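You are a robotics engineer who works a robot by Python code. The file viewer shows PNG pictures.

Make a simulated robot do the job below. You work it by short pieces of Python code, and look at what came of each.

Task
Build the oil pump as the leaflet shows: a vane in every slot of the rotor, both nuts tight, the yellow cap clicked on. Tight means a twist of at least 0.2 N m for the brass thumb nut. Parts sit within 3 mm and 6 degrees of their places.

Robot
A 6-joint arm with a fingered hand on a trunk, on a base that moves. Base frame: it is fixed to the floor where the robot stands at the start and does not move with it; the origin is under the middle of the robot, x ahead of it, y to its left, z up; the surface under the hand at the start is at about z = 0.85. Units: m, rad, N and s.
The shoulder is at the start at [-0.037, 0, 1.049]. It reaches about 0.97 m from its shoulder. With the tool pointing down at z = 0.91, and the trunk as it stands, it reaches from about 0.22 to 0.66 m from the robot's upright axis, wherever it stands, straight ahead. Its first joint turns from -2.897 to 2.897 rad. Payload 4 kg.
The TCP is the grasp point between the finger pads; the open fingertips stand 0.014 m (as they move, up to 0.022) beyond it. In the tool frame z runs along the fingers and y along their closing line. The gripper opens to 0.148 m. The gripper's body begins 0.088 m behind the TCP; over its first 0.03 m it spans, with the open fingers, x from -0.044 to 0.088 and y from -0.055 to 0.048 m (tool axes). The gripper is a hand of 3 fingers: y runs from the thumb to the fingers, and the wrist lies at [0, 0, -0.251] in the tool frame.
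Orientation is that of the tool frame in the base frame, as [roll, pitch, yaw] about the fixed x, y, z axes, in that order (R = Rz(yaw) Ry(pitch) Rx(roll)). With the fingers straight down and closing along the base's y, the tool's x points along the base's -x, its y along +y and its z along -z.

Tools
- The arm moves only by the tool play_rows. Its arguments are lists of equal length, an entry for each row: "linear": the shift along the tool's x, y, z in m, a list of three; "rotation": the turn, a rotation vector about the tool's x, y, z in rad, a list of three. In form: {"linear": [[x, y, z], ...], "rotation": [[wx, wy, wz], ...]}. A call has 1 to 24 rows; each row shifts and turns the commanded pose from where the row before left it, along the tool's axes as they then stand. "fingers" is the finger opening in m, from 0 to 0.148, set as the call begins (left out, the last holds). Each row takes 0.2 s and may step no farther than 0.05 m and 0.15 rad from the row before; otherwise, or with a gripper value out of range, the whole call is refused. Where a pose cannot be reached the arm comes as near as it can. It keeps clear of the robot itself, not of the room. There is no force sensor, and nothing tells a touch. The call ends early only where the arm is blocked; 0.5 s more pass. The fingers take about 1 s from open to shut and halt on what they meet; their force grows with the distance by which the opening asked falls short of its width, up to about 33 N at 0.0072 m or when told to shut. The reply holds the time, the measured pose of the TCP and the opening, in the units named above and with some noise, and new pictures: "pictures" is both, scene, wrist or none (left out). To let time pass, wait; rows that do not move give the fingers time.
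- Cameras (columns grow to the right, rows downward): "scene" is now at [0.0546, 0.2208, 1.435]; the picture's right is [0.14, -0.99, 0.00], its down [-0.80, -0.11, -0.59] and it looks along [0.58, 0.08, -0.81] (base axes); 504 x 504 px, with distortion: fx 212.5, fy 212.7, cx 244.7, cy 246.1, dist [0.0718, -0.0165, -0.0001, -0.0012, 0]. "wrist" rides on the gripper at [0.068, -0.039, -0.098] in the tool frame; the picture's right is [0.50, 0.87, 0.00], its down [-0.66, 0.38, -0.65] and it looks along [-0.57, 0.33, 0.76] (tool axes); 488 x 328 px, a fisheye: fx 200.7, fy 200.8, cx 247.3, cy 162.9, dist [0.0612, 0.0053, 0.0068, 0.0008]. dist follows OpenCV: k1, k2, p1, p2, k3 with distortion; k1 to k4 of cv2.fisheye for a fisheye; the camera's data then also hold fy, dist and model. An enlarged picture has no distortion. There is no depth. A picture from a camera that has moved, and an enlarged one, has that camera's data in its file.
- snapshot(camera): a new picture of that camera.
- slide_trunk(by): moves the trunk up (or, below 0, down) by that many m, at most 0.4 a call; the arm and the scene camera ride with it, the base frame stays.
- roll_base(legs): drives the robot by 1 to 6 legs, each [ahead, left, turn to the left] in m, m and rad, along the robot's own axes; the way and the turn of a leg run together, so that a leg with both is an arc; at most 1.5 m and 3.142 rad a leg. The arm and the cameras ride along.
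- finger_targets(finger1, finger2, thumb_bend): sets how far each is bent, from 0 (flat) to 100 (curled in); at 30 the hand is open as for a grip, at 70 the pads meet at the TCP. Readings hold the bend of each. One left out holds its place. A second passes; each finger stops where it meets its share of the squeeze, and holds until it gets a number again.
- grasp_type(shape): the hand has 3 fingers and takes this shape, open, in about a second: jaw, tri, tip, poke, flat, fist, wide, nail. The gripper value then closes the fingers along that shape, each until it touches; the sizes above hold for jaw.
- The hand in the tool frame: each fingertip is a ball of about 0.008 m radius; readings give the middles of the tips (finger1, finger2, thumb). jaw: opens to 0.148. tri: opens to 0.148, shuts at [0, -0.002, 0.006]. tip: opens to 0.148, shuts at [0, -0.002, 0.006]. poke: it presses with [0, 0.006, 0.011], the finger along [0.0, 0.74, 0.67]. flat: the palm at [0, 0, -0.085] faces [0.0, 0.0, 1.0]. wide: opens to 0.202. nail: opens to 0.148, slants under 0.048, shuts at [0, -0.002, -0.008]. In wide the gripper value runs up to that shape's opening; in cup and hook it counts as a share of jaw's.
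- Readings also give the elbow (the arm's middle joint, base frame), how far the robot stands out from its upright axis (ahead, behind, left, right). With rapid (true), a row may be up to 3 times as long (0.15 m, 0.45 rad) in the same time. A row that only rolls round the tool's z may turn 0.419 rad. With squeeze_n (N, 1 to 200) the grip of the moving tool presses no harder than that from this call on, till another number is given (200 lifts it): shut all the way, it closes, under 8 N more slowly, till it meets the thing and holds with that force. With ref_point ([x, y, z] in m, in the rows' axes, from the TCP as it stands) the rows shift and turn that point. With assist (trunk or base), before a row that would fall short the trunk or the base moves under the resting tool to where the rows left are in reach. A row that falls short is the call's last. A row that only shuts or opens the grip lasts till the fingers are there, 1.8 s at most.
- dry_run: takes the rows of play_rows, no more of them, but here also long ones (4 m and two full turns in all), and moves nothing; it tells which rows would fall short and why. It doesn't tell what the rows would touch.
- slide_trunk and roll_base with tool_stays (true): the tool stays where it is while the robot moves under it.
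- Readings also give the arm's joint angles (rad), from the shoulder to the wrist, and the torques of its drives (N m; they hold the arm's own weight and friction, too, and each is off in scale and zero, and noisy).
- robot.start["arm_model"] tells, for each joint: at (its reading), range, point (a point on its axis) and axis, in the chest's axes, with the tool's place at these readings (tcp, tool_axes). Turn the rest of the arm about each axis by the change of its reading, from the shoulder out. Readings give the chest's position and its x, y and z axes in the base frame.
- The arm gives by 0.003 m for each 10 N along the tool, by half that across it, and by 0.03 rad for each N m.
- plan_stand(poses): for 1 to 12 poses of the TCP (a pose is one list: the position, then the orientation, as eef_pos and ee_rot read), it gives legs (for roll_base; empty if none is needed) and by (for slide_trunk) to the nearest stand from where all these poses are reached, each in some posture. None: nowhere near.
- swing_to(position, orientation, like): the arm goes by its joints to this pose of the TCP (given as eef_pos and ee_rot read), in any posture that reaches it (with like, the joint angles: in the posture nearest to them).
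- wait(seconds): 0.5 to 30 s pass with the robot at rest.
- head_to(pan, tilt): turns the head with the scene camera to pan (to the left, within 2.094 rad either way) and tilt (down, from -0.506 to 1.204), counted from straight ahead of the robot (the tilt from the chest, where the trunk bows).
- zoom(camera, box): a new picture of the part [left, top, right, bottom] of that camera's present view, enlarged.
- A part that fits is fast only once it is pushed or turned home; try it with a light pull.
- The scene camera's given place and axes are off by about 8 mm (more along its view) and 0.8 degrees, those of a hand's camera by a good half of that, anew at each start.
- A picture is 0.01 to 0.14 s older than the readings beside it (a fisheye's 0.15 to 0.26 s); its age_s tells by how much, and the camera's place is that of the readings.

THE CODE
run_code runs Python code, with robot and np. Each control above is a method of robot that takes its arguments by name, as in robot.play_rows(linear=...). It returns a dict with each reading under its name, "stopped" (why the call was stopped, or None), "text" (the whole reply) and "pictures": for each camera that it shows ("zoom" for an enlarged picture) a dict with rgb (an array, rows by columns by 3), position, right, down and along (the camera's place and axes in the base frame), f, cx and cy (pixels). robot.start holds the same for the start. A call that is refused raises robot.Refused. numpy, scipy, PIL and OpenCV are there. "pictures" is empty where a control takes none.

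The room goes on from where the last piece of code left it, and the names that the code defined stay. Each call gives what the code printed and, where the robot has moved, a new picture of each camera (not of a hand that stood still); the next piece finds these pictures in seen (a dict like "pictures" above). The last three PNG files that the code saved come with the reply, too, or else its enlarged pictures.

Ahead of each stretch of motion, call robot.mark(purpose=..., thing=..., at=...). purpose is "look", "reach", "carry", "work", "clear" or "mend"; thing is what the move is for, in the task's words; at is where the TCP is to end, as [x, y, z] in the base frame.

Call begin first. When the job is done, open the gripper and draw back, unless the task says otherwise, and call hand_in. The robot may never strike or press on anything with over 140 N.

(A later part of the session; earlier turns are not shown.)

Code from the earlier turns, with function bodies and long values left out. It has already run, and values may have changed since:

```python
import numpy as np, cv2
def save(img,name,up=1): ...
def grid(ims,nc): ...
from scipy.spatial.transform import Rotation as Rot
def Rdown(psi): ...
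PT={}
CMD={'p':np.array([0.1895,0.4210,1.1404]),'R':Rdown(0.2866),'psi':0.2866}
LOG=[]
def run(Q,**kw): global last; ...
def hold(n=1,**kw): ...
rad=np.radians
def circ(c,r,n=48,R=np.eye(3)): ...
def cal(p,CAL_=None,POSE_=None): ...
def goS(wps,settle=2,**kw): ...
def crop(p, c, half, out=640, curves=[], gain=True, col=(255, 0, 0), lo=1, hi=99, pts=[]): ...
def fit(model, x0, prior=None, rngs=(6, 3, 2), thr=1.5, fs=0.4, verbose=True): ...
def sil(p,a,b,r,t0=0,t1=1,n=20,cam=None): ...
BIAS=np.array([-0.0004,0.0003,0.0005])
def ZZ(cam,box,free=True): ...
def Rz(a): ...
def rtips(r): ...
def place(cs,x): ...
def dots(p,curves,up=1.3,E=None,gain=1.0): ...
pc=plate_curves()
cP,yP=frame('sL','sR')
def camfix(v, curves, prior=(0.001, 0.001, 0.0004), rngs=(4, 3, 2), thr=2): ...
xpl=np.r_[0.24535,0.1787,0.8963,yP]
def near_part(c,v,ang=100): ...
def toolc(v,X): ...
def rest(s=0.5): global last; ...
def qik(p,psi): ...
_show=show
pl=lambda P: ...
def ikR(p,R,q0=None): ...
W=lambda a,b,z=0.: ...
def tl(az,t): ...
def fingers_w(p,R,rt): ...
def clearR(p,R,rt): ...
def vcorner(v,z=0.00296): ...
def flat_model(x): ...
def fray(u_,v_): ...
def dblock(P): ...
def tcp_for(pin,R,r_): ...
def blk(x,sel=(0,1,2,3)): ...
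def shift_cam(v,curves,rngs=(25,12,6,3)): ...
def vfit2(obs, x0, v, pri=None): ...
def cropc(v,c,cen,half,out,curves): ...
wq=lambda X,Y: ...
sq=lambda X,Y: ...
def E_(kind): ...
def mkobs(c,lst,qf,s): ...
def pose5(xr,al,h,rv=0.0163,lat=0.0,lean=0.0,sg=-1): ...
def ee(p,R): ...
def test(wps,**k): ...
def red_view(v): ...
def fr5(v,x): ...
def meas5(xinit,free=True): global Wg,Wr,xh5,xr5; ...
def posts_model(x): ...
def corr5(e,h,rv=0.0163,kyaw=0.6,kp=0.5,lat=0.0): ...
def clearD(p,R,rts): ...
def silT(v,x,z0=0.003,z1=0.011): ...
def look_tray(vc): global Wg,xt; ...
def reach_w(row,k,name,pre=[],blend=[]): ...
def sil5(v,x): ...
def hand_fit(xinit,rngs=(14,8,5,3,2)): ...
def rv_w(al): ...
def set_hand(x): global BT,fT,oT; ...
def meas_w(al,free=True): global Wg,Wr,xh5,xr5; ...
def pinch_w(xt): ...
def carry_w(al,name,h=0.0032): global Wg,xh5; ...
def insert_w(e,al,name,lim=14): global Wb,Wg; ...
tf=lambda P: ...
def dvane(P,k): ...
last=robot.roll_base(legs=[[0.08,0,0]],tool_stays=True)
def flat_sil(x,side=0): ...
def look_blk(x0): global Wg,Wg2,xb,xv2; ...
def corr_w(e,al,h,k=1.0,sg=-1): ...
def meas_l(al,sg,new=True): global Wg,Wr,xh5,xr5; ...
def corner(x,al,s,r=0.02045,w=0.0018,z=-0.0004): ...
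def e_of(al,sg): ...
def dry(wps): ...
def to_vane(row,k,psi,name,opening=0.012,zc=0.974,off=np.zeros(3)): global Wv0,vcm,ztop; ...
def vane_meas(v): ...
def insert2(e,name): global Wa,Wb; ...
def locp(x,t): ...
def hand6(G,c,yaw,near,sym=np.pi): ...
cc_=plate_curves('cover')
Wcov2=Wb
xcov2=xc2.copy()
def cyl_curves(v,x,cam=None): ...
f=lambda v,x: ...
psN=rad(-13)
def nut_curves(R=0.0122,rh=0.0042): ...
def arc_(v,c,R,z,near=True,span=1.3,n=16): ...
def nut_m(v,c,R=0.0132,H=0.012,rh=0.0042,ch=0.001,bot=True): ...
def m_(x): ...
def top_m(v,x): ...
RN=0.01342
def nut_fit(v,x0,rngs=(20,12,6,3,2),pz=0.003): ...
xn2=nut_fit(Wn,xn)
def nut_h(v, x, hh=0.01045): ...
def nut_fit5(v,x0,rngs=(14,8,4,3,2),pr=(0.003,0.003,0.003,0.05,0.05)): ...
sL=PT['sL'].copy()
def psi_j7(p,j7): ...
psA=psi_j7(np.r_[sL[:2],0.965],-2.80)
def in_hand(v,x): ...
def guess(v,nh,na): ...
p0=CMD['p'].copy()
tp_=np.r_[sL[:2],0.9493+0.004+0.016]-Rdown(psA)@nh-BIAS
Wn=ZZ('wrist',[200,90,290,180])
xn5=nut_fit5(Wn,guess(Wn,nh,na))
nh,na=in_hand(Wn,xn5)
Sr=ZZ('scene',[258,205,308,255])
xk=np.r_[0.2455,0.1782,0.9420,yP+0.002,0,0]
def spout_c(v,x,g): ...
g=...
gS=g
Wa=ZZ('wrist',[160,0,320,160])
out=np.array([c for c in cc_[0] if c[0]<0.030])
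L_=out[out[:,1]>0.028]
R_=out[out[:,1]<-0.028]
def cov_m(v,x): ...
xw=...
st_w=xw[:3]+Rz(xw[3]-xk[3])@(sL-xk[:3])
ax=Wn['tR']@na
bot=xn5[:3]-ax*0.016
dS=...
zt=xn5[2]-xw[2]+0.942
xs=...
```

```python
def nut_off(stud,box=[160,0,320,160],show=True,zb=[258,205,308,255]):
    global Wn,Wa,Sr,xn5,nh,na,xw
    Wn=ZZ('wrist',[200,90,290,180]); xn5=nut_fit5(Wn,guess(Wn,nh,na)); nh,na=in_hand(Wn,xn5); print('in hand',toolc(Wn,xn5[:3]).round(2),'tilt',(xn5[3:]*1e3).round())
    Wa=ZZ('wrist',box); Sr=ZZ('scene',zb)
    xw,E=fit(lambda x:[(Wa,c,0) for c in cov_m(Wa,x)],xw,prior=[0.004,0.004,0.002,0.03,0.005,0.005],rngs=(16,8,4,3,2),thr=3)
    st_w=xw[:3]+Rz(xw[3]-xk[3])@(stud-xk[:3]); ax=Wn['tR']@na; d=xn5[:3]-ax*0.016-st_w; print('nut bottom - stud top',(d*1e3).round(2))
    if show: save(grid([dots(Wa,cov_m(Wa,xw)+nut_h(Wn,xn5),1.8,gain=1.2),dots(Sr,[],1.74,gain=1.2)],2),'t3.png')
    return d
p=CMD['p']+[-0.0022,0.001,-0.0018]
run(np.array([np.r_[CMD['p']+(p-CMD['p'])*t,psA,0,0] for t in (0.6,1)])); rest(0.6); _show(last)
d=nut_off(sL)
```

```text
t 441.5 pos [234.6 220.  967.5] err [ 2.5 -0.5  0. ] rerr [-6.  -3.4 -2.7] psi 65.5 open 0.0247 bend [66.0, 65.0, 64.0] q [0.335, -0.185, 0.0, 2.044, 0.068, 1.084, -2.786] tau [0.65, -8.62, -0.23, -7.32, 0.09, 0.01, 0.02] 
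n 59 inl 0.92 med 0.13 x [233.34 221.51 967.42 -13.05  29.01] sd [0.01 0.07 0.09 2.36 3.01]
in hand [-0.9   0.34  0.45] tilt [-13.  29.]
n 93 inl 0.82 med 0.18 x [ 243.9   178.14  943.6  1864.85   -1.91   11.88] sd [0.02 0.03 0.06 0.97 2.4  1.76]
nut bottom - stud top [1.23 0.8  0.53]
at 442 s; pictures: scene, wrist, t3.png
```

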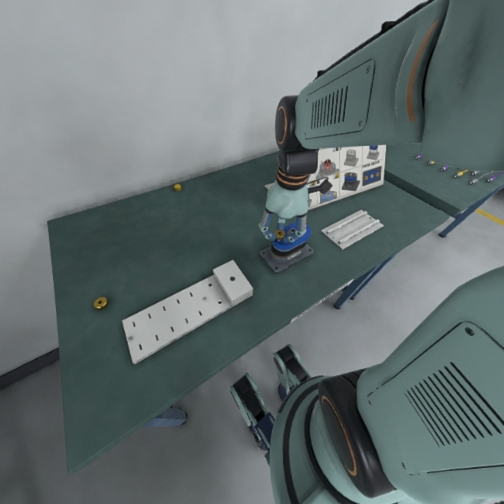

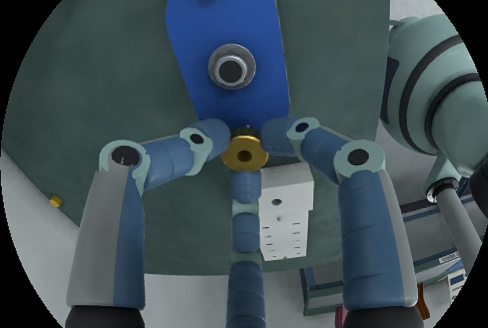

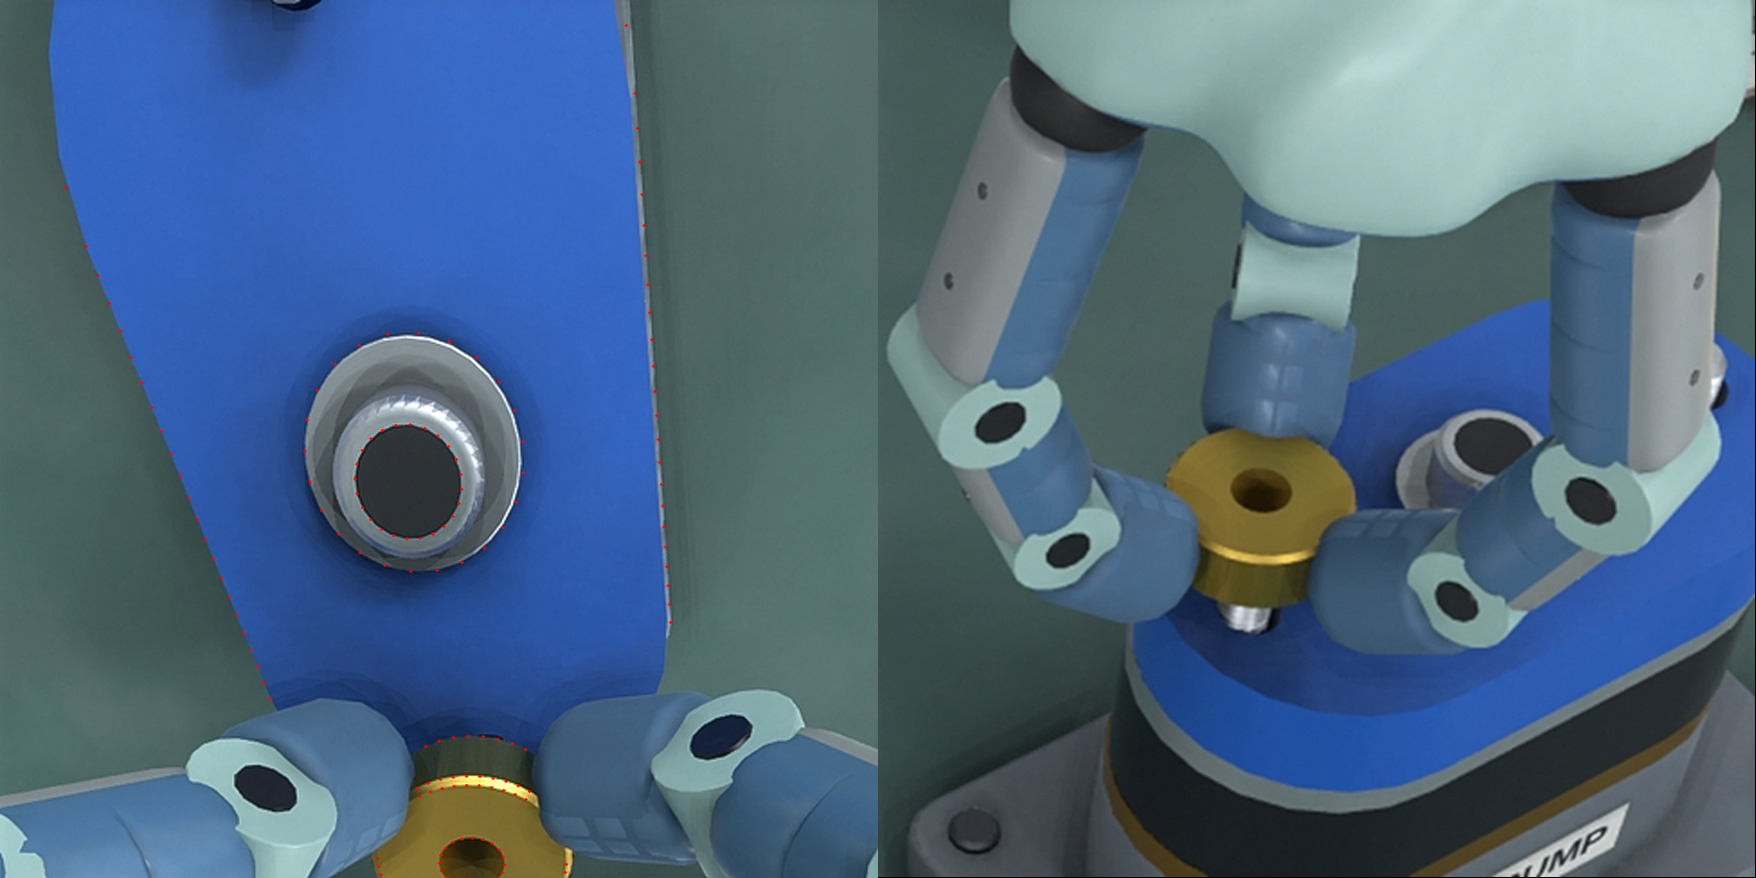

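```python
def scene_off(stud):
    dS=camfix(Sr,place([cc_[0][(cc_[0][:,1]>0.028)&(cc_[0][:,0]<0.03)]],xk)+[near_part(place(pc[:1],xpl)[0],Sr,70),near_part(place(cc_[:1],np.r_[xk[:2],0.924,xk[3:]])[0],Sr,70)],rngs=(5,3,2))
    zt=xn5[2]-xw[2]+0.942; ax=Wn['tR']@na
    xs,E=fit(lambda x:[(Sr,c+dS,0) for c in nut_h(Sr,np.r_[x,xn5[3:]])],np.r_[xn5[:2]-xw[:2]+xk[:2],zt],prior=[0.003,0.003,0.0003],rngs=(8,5,3,2),thr=2)
    print('scene: nut bottom - stud top',((xs-ax*0.016-stud)*1e3).round(2)); return xs-ax*0.016-stud
xw,E=fit(lambda x:[(Wa,c,0) for c in place([R_],x)+spout_c(Wa,x,gS)],np.r_[xw[:2],0.9425,xw[3],0.001,0.003],prior=[0.004,0.004,0.002,0.004,0.001,0.001],rngs=(6,4,3,2),thr=3)
st_w=xw[:3]+Rz(xw[3]-xk[3])@(sL-xk[:3]); ax=Wn['tR']@na; d=xn5[:3]-ax*0.016-st_w; print((d*1e3).round(2)); scene_off(sL)
save(dots(Wa,cov_m(Wa,xw),1.8),'t3.png')
```

```text
n 71 inl 0.96 med 0.12 x [ 244.11  178.5   942.49 1864.87    1.38    2.49] sd [0.02 0.04 0.1  1.29 0.96 0.92]
[1.03 0.45 1.64]
n 56 inl 0.7 med 0.25 x [ 0.14 -0.74  0.09] sd [0.24 0.15 0.36]
n 52 inl 0.92 med 0.23 x [234.24 221.88 967.  ] sd [0.23 0.13 0.29]
scene: nut bottom - stud top [0.62 1.15 1.7 ]
at 442 s; pictures: t3.png
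```

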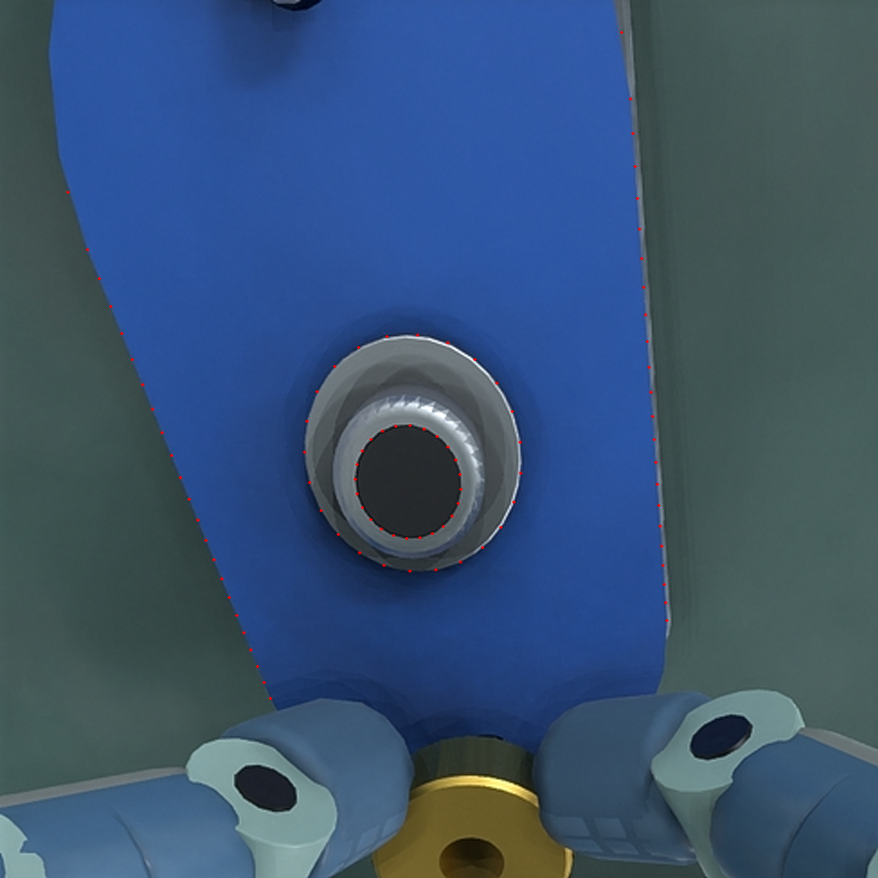

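```python
def cov_m(v,x): return place([R_],x)+spout_c(v,x,gS)
def nut_off(stud,box=[160,0,320,160],show=True,zb=[258,205,308,255]):
    global Wn,Wa,Sr,xn5,nh,na,xw
    Wn=ZZ('wrist',[200,90,290,180]); xn5=nut_fit5(Wn,guess(Wn,nh,na)); nh,na=in_hand(Wn,xn5); print('in hand',toolc(Wn,xn5[:3]).round(2),'tilt',(xn5[3:]*1e3).round())
    Wa=ZZ('wrist',box); Sr=ZZ('scene',zb)
    xw,E=fit(lambda x:[(Wa,c,0) for c in cov_m(Wa,x)],np.r_[xw[:4],0.001,0.002],prior=[0.004,0.004,0.002,0.006,0.002,0.002],rngs=(16,8,4,3,2),thr=3)
    st_w=xw[:3]+Rz(xw[3]-xk[3])@(stud-xk[:3]); ax=Wn['tR']@na; d=xn5[:3]-ax*0.016-st_w; print('nut bottom - stud top',(d*1e3).round(2))
    if show: save(grid([dots(Wa,cov_m(Wa,xw)+nut_h(Wn,xn5),1.8,gain=1.2),dots(Sr,[],1.74,gain=1.2)],2),'t3.png')
    return d
p=CMD['p']+[-0.0007,-0.0004,0]
run(np.array([np.r_[p-[0,0,z],psA,0,0] for z in (0.0005,0.0018,0.0032,0.0046)])); rest(0.6); _show(last)
d=nut_off(sL)
```

```text
t 443.2 pos [232.6 219.5 963.7] err [ 1.2 -0.6  0.8] rerr [-6.  -3.4 -2.7] psi 65.5 open 0.0244 bend [65.0, 65.0, 64.0] q [0.337, -0.185, 0.0, 2.054, 0.07, 1.072, -2.787] tau [0.73, -8.75, -0.26, -7.04, -0.09, 0.19, 0.0] 
n 58 inl 0.97 med 0.12 x [231.75 220.87 962.85  11.97   3.76] sd [0.01 0.06 0.08 2.18 3.17]
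in hand [-0.91  0.6   0.69] tilt [12.  4.]
n 71 inl 0.97 med 0.11 x [ 243.7   178.41  942.33 1865.63    2.48    1.12] sd [0.02 0.04 0.11 1.4  1.71 1.47]
nut bottom - stud top [ 0.28  0.31 -2.78]
at 443 s; pictures: scene, wrist, t3.png
```

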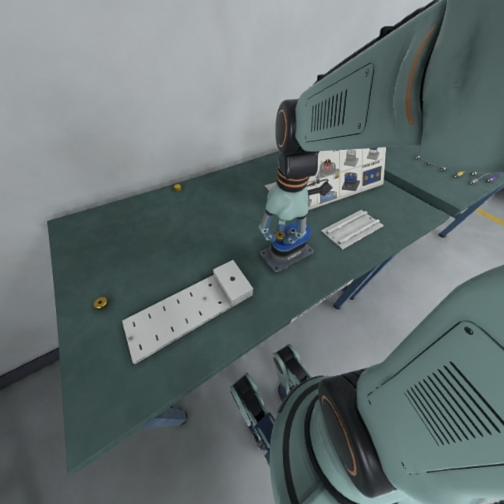

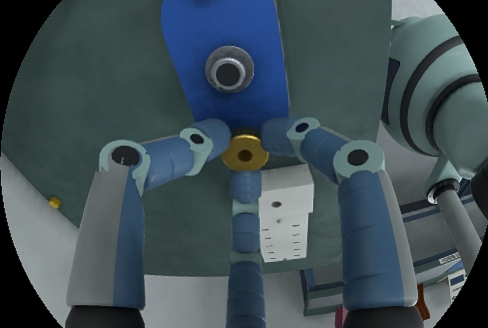

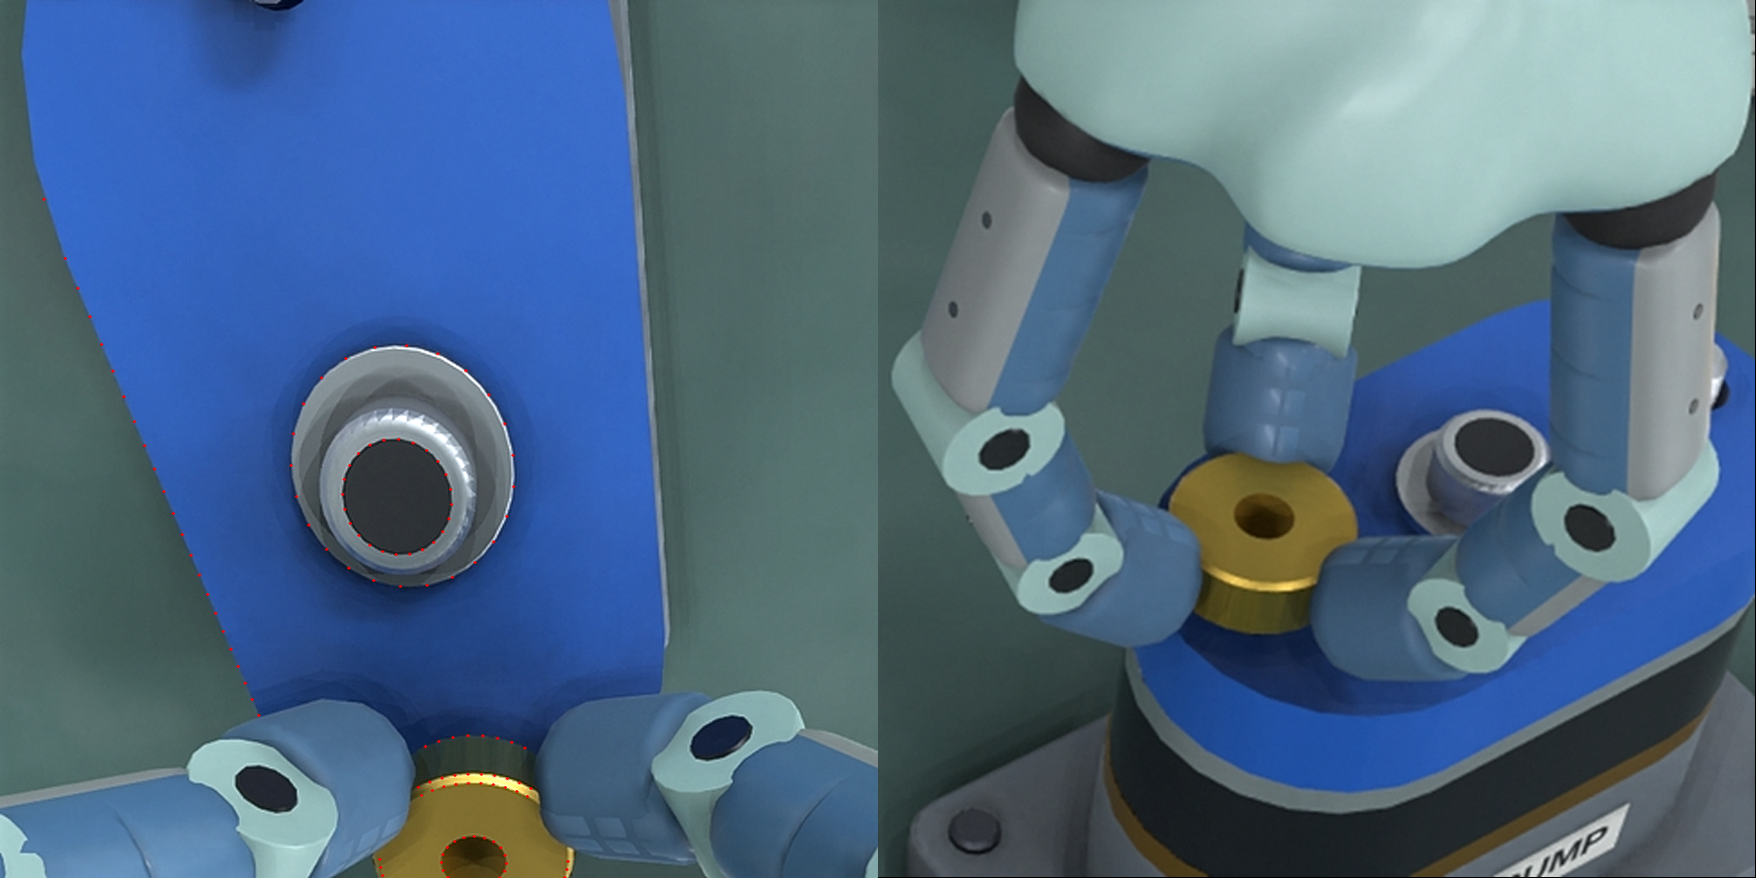

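```python
p=CMD['p'].copy()
run(np.array([np.r_[p-[0,0,z],psA,0,0] for z in (0.0008,0.0016)])); rest(0.6); _show(last)
d=nut_off(sL)
```

```text
t 444.6 pos [232.8 219.5 963.2] err [ 1.4 -0.6  1.9] rerr [-8.2 -3.5 -3.7] psi 65.5 open 0.0246 bend [65.0, 65.0, 64.0] q [0.337, -0.183, 0.0, 2.056, 0.07, 1.068, -2.787] tau [0.41, -7.06, -0.27, -5.32, 0.03, 0.01, 0.01] 
n 58 inl 0.95 med 0.15 x [231.72 220.81 962.41  12.24   4.09] sd [0.01 0.06 0.08 2.11 3.18]
in hand [-0.93  0.76  0.16] tilt [12.  4.]
n 71 inl 0.97 med 0.12 x [ 243.65  178.36  941.84 1865.41    2.38    1.26] sd [0.02 0.04 0.1  1.41 1.71 1.45]
nut bottom - stud top [ 0.29  0.3  -2.74]
at 445 s; pictures: scene, wrist, t3.png
```

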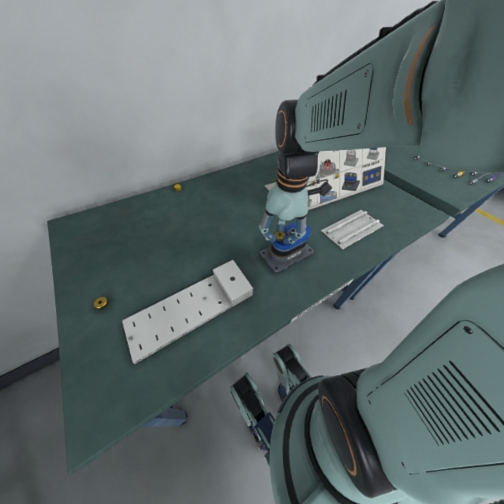

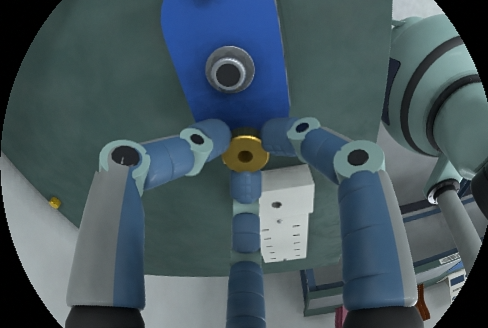

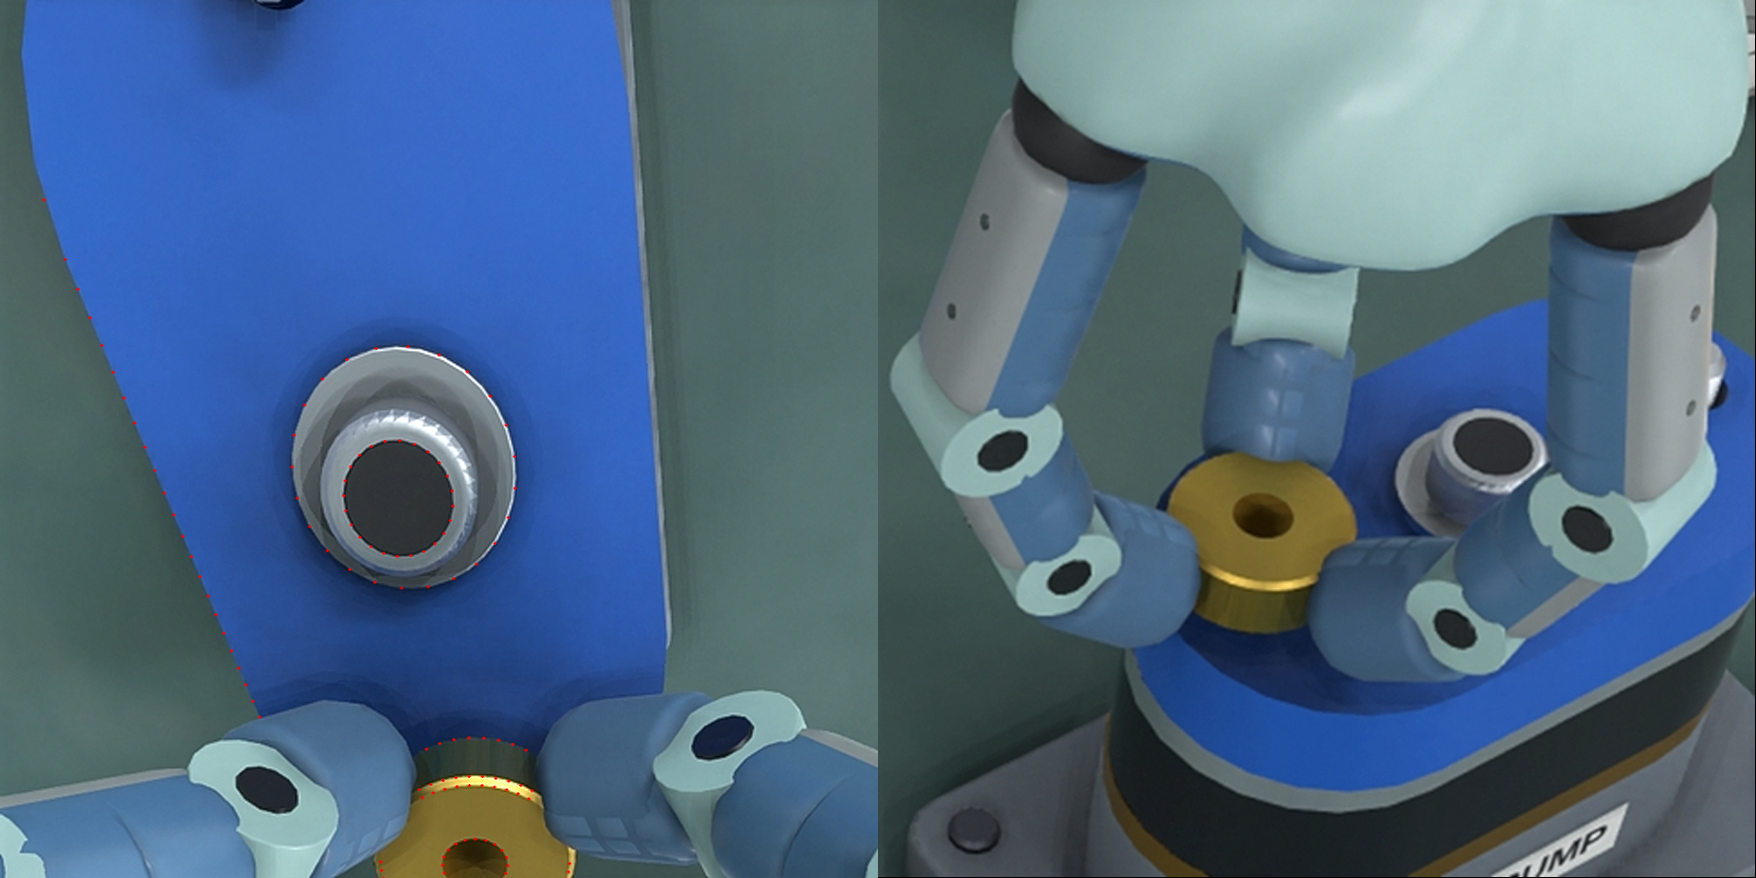

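```python
def roll(dps,step=0.3,**kw):
    # pure roll, eased at both ends
    n=int(np.ceil(abs(dps)/step))+1; w=np.ones(n); w[0]=w[-1]=0.5
    ps=CMD['psi']+dps*np.cumsum(w)/w.sum()
    return run(np.array([np.r_[CMD['p'],a,0,0] for a in ps]),**kw)
def nut_z(x0,box=[262,215,298,251],out='t3.png'):
    global Sz
    Sz=ZZ('scene',box); top=lambda x:top_m(Sz,np.r_[x,RN])[:3]
    x,E=fit(lambda x:[(Sz,c,0) for c in top(x)],x0,prior=[0.00003,0.00003,0.003],rngs=(14,8,4,3,2),thr=2,verbose=False)
    if out: save(dots(Sz,top(x),1.6),out)
    print('nut top z',round(x[2]*1e3,2)); return x
Sz=ZZ('scene',[262,215,298,251])
xz,E=fit(lambda x:[(Sz,c,0) for c in top_m(Sz,np.r_[x,0.96255,RN])[:3]],sL[:2]+dS[:2],prior=[0.003,0.003],rngs=(14,8,4,3,2),thr=2); xz=np.r_[xz,0.96255]
robot.mark(purpose='work',thing='first brass thumb nut (screw it down clockwise)',at=(CMD['p']-[0,0,0.004]).tolist())
roll(-rad(110),0.25); rest(0.5); _show(last); print(rtips(last))
xz=nut_z(xz)
Wn=ZZ('wrist',[200,90,290,180]); xn5=nut_fit5(Wn,guess(Wn,nh,na)); nh,na=in_hand(Wn,xn5); print('in hand',toolc(Wn,xn5[:3]).round(2),'tilt',(xn5[3:]*1e3).round())
```

```text
n 40 inl 0.98 med 0.17 x [233.22 220.48] sd [0.02 0.02]
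t 447.2 pos [231.6 220.4 962.6] err [0.2 0.3 1.3] rerr [-8.9  1.8  1.9] psi -44.5 open 0.0247 bend [65.0, 65.0, 64.0] q [0.335, -0.18, 0.0, 2.053, 0.066, 1.075, -0.869] tau [1.57, -7.65, -0.31, -5.98, -0.5, 0.03, 0.03] 
([18.6, 17.4, 18.0], [0.0047, 0.0048, 0.0059])
nut top z 962.15
n 58 inl 0.93 med 0.12 x [232.39 221.05 962.41   3.56  -5.84] sd [0.07 0.02 0.09 3.08 2.55]
in hand [-0.61  1.    0.07] tilt [ 4. -6.]
at 447 s; pictures: scene, wrist, t3.png
```

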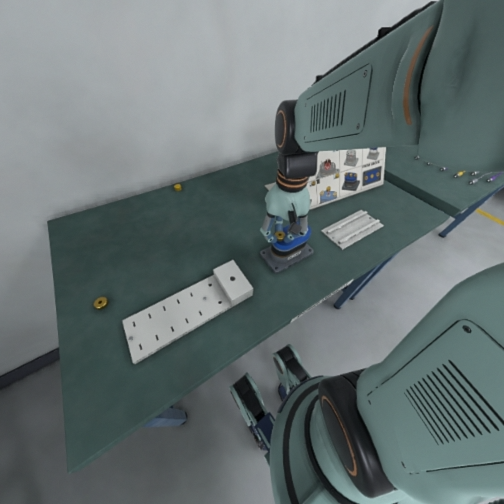

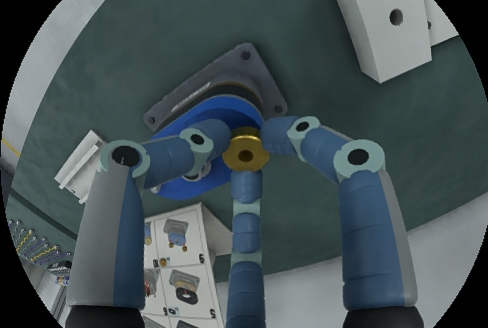

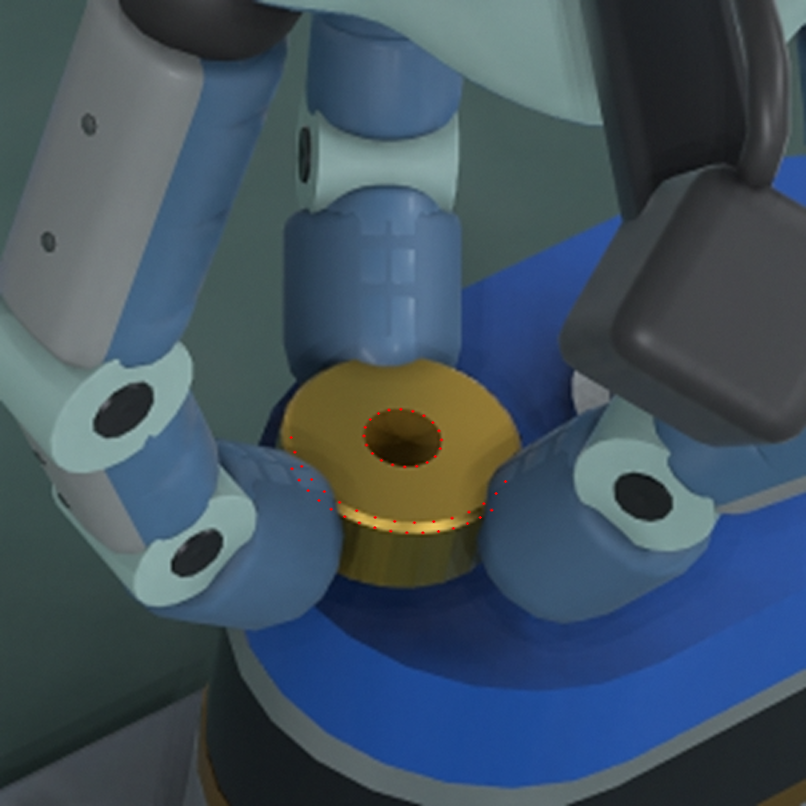

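```python
j7=last['joint angles'][6]
roll(-(2.88-j7),0.35); rest(0.5); _show(last); print(rtips(last))
xz=nut_z(xz)
Wn=ZZ('wrist',[200,90,290,180]); xn5=nut_fit5(Wn,guess(Wn,nh,na)); nh,na=in_hand(Wn,xn5); print('in hand',toolc(Wn,xn5[:3]).round(2),'tilt',(xn5[3:]*1e3).round())
```

```text
t 450.4 pos [233.3 220.1 961.8] err [ 1.9 -0.   0.5] rerr [-8.5  2.1 -5.1] psi -259.4 open 0.025 bend [65.0, 65.0, 64.0] q [0.337, -0.178, 0.0, 2.053, 0.07, 1.073, 2.883] tau [1.58, -8.36, -0.31, -6.38, -0.62, 0.21, 0.03] 
([17.7, 18.0, 18.7], [0.0051, 0.0048, 0.0056])
nut top z 961.48
n 57 inl 0.93 med 0.1 x [231.59 220.28 961.77   8.46   6.58] sd [0.05 0.05 0.09 2.78 2.86]
in hand [-0.81  0.67  0.37] tilt [8. 7.]
at 450 s; pictures: scene, wrist, t3.png
```

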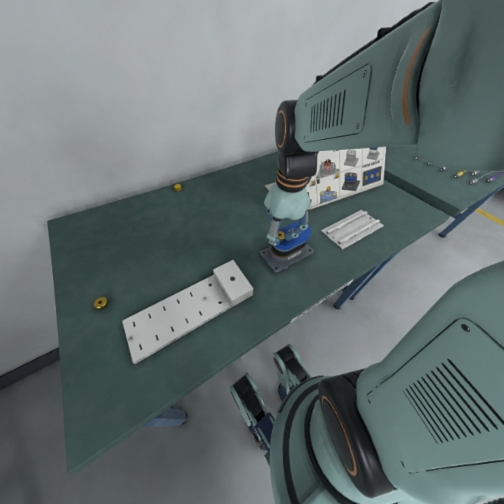

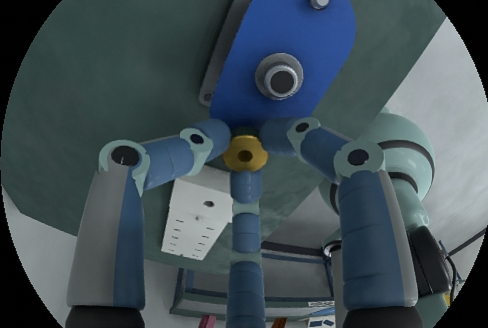

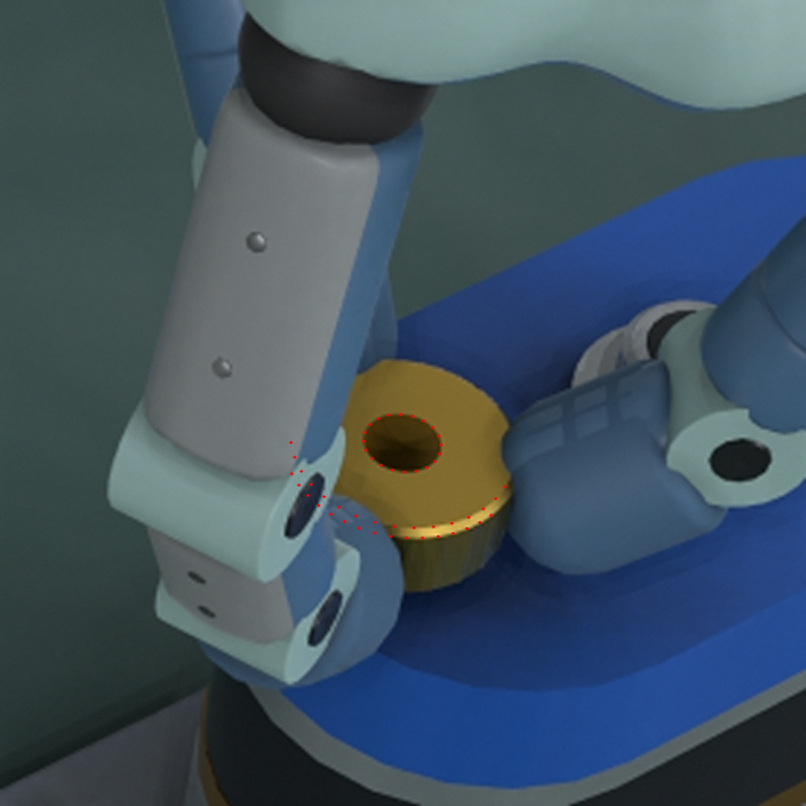

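```python
def rollQ(p,ps0,dps,step):
    n=int(np.ceil(abs(dps)/step))+1; w=np.ones(n); w[0]=w[-1]=0.5
    return [np.r_[p,a,0,0] for a in ps0+dps*np.cumsum(w)/w.sum()]
def wind_back(dp,j7=-2.88):
    p=CMD['p'].copy(); ps=CMD['psi']; dps=last['joint angles'][6]-j7
    Q=[np.r_[p,ps,0,0]]*2+rollQ(p,ps,dps,0.41); Q.append(np.r_[p+dp,ps+dps,0,0])
    return run(np.array(Q),fingers=0.033,squeeze_n=33)
def stroke(dps,sq=10,step=0.38,grip=True):
    p=CMD['p'].copy(); ps=CMD['psi']
    if grip: hold(2,fingers=0.019,squeeze_n=sq); print(rtips(last))
    return run(np.array(rollQ(p,ps,-dps,step)))
wind_back(np.array([0.0004,0.0004,0])); _show(last); print(rtips(last))
stroke(5.76); _show(last); print(rtips(last))
xz=nut_z(xz)
```

```text
t 455.0 pos [233.  219.7 961.5] err [ 1.2 -0.8  0.2] rerr [-3.4 -0.5  1.1] psi 70.8 open 0.0322 bend [61.0, 61.0, 61.0] q [0.34, -0.18, 0.0, 2.054, 0.075, 1.07, -2.89] tau [0.4, -9.05, -0.26, -6.77, 0.0, 0.1, 0.01] 
([24.9, 24.6, 24.0], [0.0055, 0.0051, 0.0068])
([18.6, 19.9, 19.0], [0.0053, 0.0051, 0.0042])
t 460.5 pos [232.9 219.9 960.8] err [ 1.1 -0.6 -0.5] rerr [-9.3  0.9 -0.1] psi -259.2 open 0.0241 bend [65.0, 64.0, 63.0] q [0.335, -0.178, 0.0, 2.056, 0.066, 1.068, 2.88] tau [0.83, -10.63, -0.24, -8.71, 0.1, -0.25, -0.01] 
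([18.6, 18.8, 19.2], [0.0053, 0.0058, 0.0052])
nut top z 960.32
at 460 s; pictures: scene, wrist, t3.png
```

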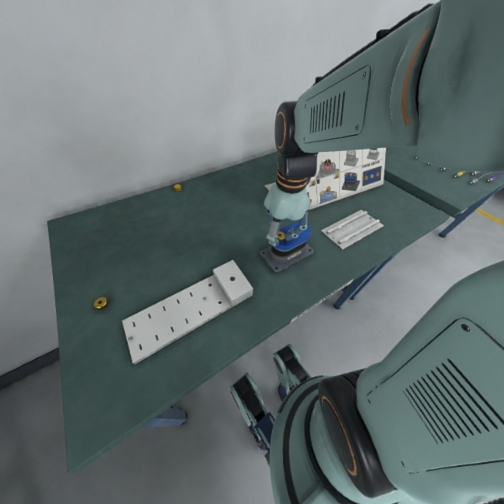

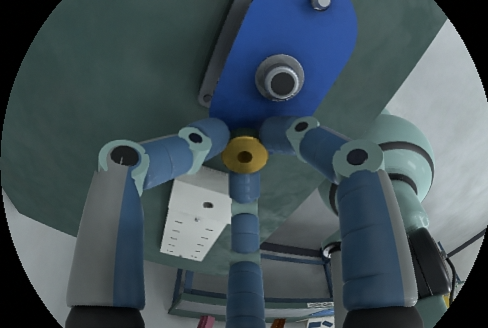

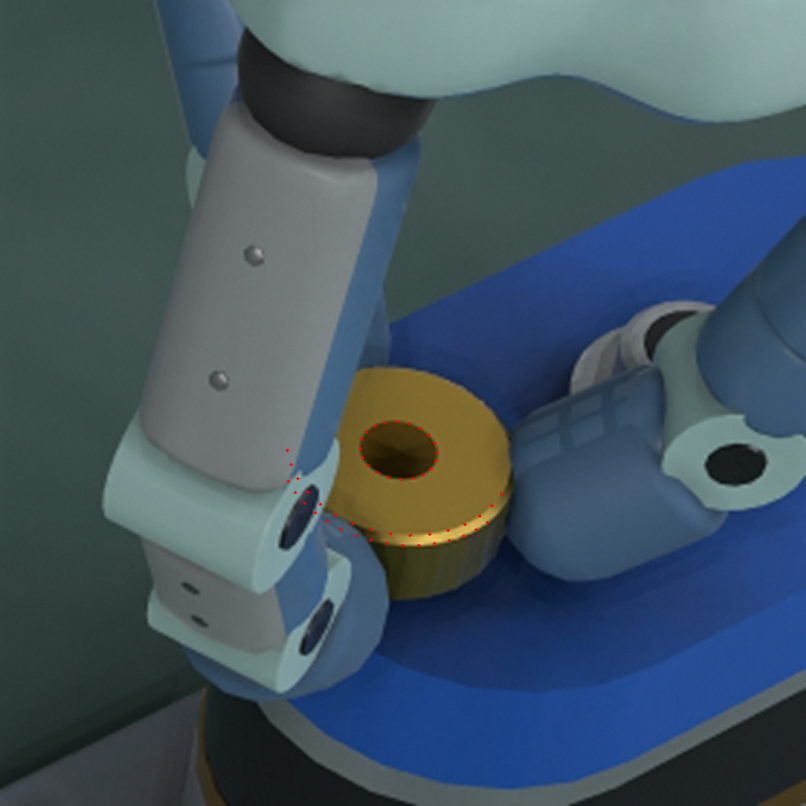

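```python
wind_back(np.array([0.0,0.0,-0.0016])); _show(last)
stroke(5.76); _show(last); print(rtips(last))
xz=nut_z(xz)
```

```text
t 465.8 pos [233.1 220.1 960.9] err [ 1.3 -0.4  1.2] rerr [-9.7 -0.4 -2.9] psi 70.8 open 0.0327 bend [62.0, 61.0, 61.0] q [0.333, -0.178, 0.0, 2.056, 0.066, 1.066, -2.878] tau [0.51, -8.77, -0.16, -6.97, 0.08, 0.02, 0.06] 
([19.7, 19.7, 19.4], [0.0048, 0.0052, 0.0049])
t 471.2 pos [233.  220.  960.5] err [ 1.2 -0.5  0.8] rerr [-9.9  3.8  0.9] psi -259.2 open 0.0264 bend [64.0, 64.0, 63.0] q [0.332, -0.176, 0.0, 2.058, 0.066, 1.068, 2.88] tau [0.89, -10.61, -0.26, -8.69, 0.02, -0.25, 0.01] 
([18.1, 19.0, 19.4], [0.0045, 0.0045, 0.0049])
nut top z 959.16
at 471 s; pictures: scene, wrist, t3.png
```

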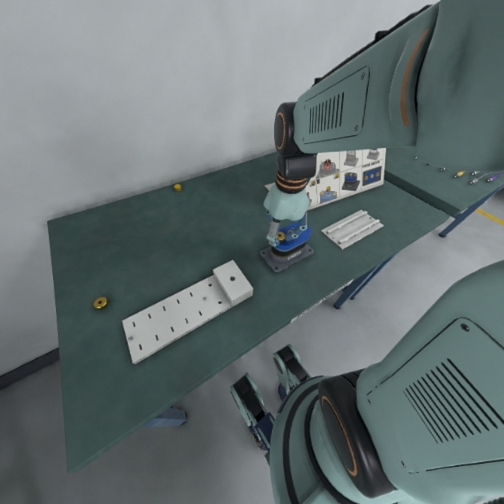

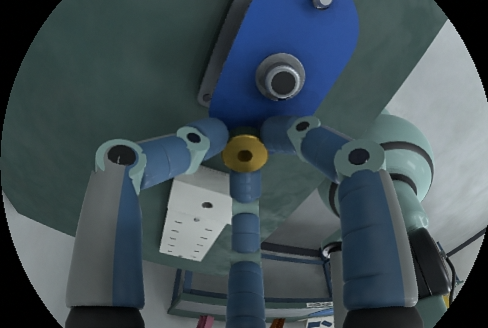

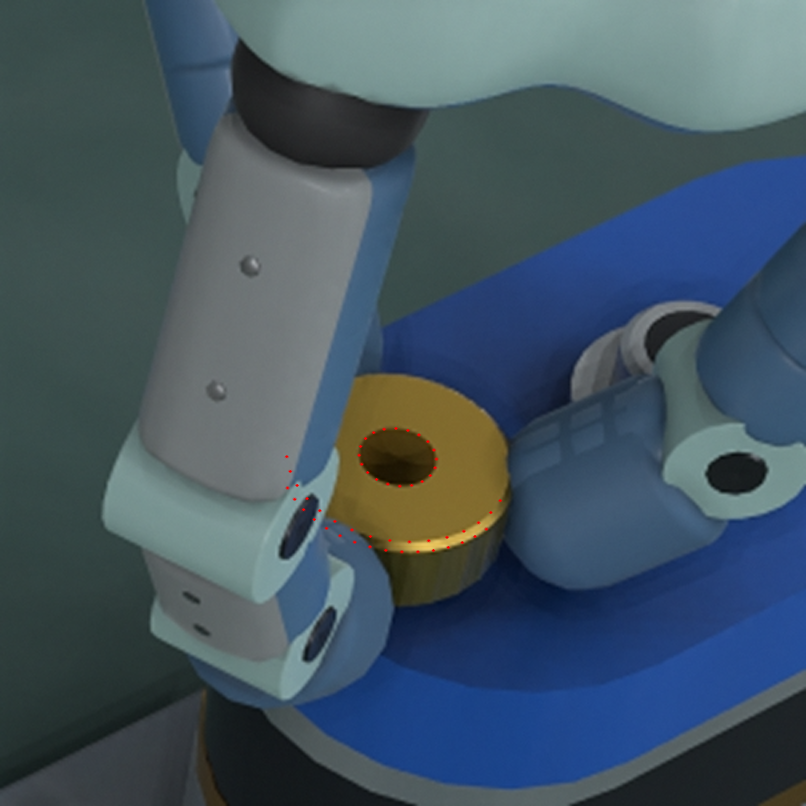

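```python
t7=lambda:last['joint torques'][6]
wind_back(np.array([0.0,0.0,-0.0016]))
stroke(2.6); print('tau7',t7(),'j7',last['joint angles'][6])
while t7()<0.1 and last['joint angles'][6]<2.8:
    roll(-min(0.8,2.88-last['joint angles'][6]),0.3); print('tau7',t7(),'j7',last['joint angles'][6])
_show(last); print(rtips(last))
xz=nut_z(xz)
```

```text
([19.1, 19.8, 17.8], [0.0051, 0.0047, 0.0051])
tau7 0.02 j7 -0.276
tau7 0.06 j7 0.524
tau7 -0.03 j7 1.325
tau7 0.05 j7 2.119
tau7 -0.01 j7 2.88
t 484.5 pos [232.5 221.  956.5] err [ 0.7  0.5 -1.6] rerr [-5.2  0.6 -5.1] psi -259.2 open 0.0227 bend [64.0, 64.0, 64.0] q [0.337, -0.175, 0.0, 2.061, 0.073, 1.059, 2.88] tau [0.63, -9.81, -0.3, -8.1, 0.05, -0.04, -0.01] 
([18.1, 19.3, 18.0], [0.007, 0.0057, 0.0058])
nut top z 958.0
at 485 s; pictures: scene, wrist, t3.png
```

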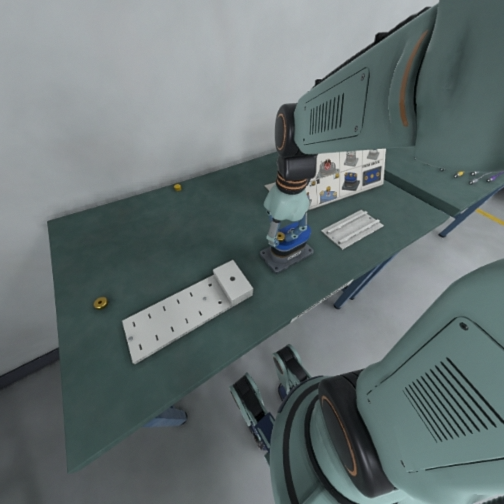

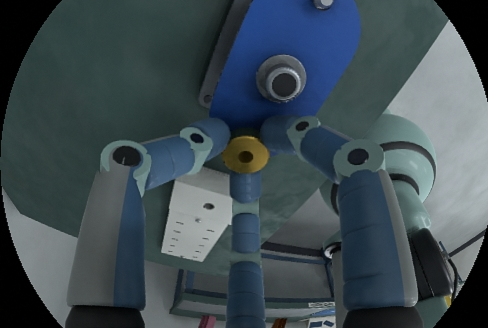

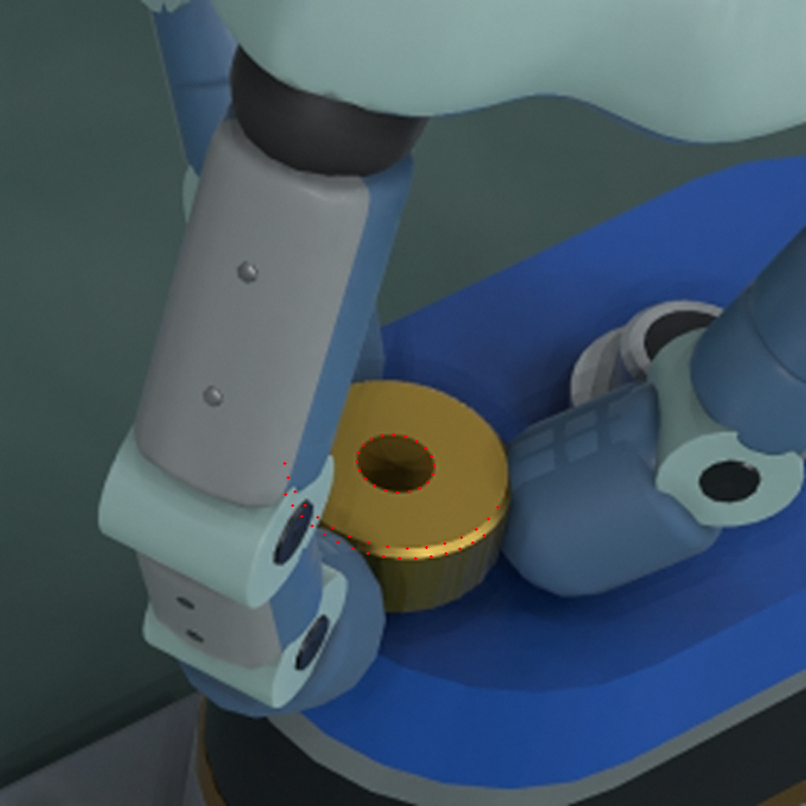

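```python
wind_back(np.array([0.0,0.0,-0.0003]))
hold(2,fingers=0.019,squeeze_n=25); print(rtips(last),t7())
while t7()<0.1 and last['joint angles'][6]<2.8:
    roll(-min(0.45,2.88-last['joint angles'][6]),0.25); print('tau7',t7(),'j7',last['joint angles'][6])
_show(last); print(rtips(last))
xz=nut_z(xz)
```

```text
([17.9, 17.7, 18.6], [0.0045, 0.0051, 0.0054]) 0.04
tau7 0.02 j7 -2.431
tau7 0.05 j7 -1.981
tau7 0.02 j7 -1.525
tau7 0.01 j7 -1.082
tau7 0.0 j7 -0.63
tau7 0.01 j7 -0.176
tau7 0.1 j7 0.272
t 497.8 pos [233.5 219.7 958.7] err [ 1.7 -0.8  0.9] rerr [-9.6  2.8 -0.1] psi -109.7 open 0.0225 bend [67.0, 68.0, 64.0] q [0.335, -0.173, 0.0, 2.056, 0.066, 1.066, 0.272] tau [-0.58, -8.74, -0.14, -7.48, 0.64, -0.12, 0.1] 
([15.7, 14.7, 15.8], [0.0035, 0.0036, 0.0038])
nut top z 957.29
at 498 s; pictures: scene, wrist, t3.png
```

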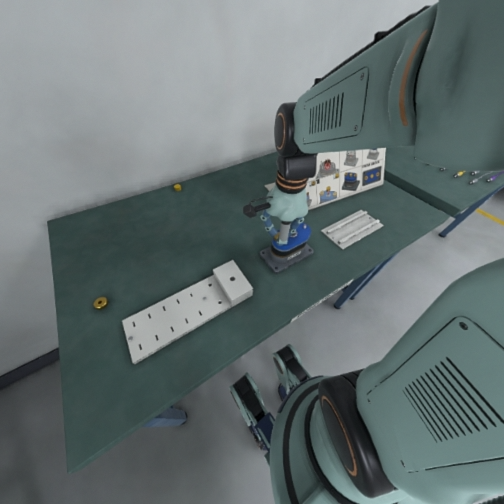

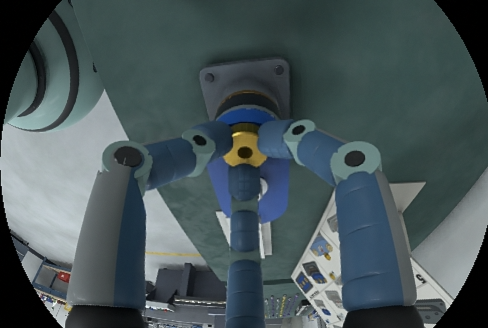

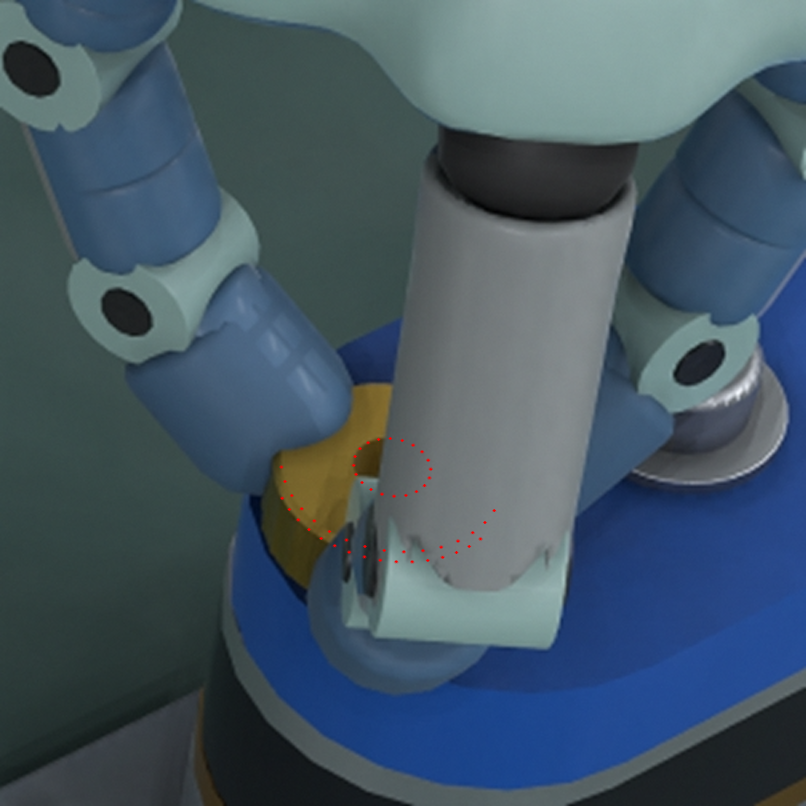

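```python
Wn=ZZ('wrist',[195,85,295,185]); rest(0.5); _show(last); print(rtips(last))
Sz=ZZ('scene',[262,215,298,251])
save(grid([dots(Wn,[],1.8,gain=1.2),dots(Sz,[],1.74,gain=1.2)],2),'t3.png')
for c_,r_ in LOG[-9:]: print(np.round(r_['joint torques'],2),rtips(r_),r_['opening'],(r_['eef_pos'][2]-c_['p'][2]).round(4))
```

```text
t 498.3 pos [233.5 219.8 958.4] err [ 1.7 -0.7  0.6] rerr [-9.6  2.8 -0.1] psi -109.7 open 0.0227 bend [67.0, 68.0, 64.0] q [0.333, -0.173, 0.0, 2.058, 0.066, 1.065, 0.272] tau [-0.49, -9.02, -0.3, -7.43, 0.64, -0.16, 0.07] 
([15.1, 14.7, 14.6], [0.0039, 0.0036, 0.0042])
[ 0.99 -9.08 -0.26 -7.25  0.14  0.07  0.06] ([24.7, 23.6, 25.0], [0.006, 0.0063, 0.0063]) 0.0328 0.0009
[ 1.01 -9.69 -0.22 -8.16 -0.09 -0.13  0.04] ([17.9, 17.7, 18.6], [0.0045, 0.0051, 0.0054]) 0.0253 -0.0001
[  1.19 -10.1   -0.1   -7.94  -0.03  -0.13   0.02] ([17.9, 17.7, 18.6], [0.0045, 0.0051, 0.0054]) 0.0251 0.0
[ 0.7  -9.73 -0.11 -8.33  0.1  -0.04  0.05] ([17.9, 17.7, 18.6], [0.0045, 0.0051, 0.0054]) 0.0251 -0.0001
[ 1.12 -9.51 -0.28 -8.91  0.   -0.53  0.02] ([17.9, 17.7, 18.6], [0.0045, 0.0051, 0.0054]) 0.0251 -0.0002
[ 1.17 -9.58 -0.16 -8.94  0.18 -0.23  0.01] ([17.9, 17.7, 17.5], [0.0045, 0.0051, 0.0042]) 0.0256 -0.0003
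[ 0.01 -9.06 -0.06 -7.08  0.03  0.25  0.  ] ([14.9, 14.3, 14.8], [0.0043, 0.003, 0.0035]) 0.0243 0.0008
[-0.15 -8.56 -0.15 -6.73  0.72  0.38  0.01] ([14.9, 14.7, 14.8], [0.0043, 0.0036, 0.0035]) 0.0228 0.0009
[-0.58 -8.74 -0.14 -7.48  0.64 -0.12  0.1 ] ([15.7, 14.7, 15.8], [0.0035, 0.0036, 0.0038]) 0.0225 0.0009
at 498 s; pictures: scene, wrist, t3.png
```

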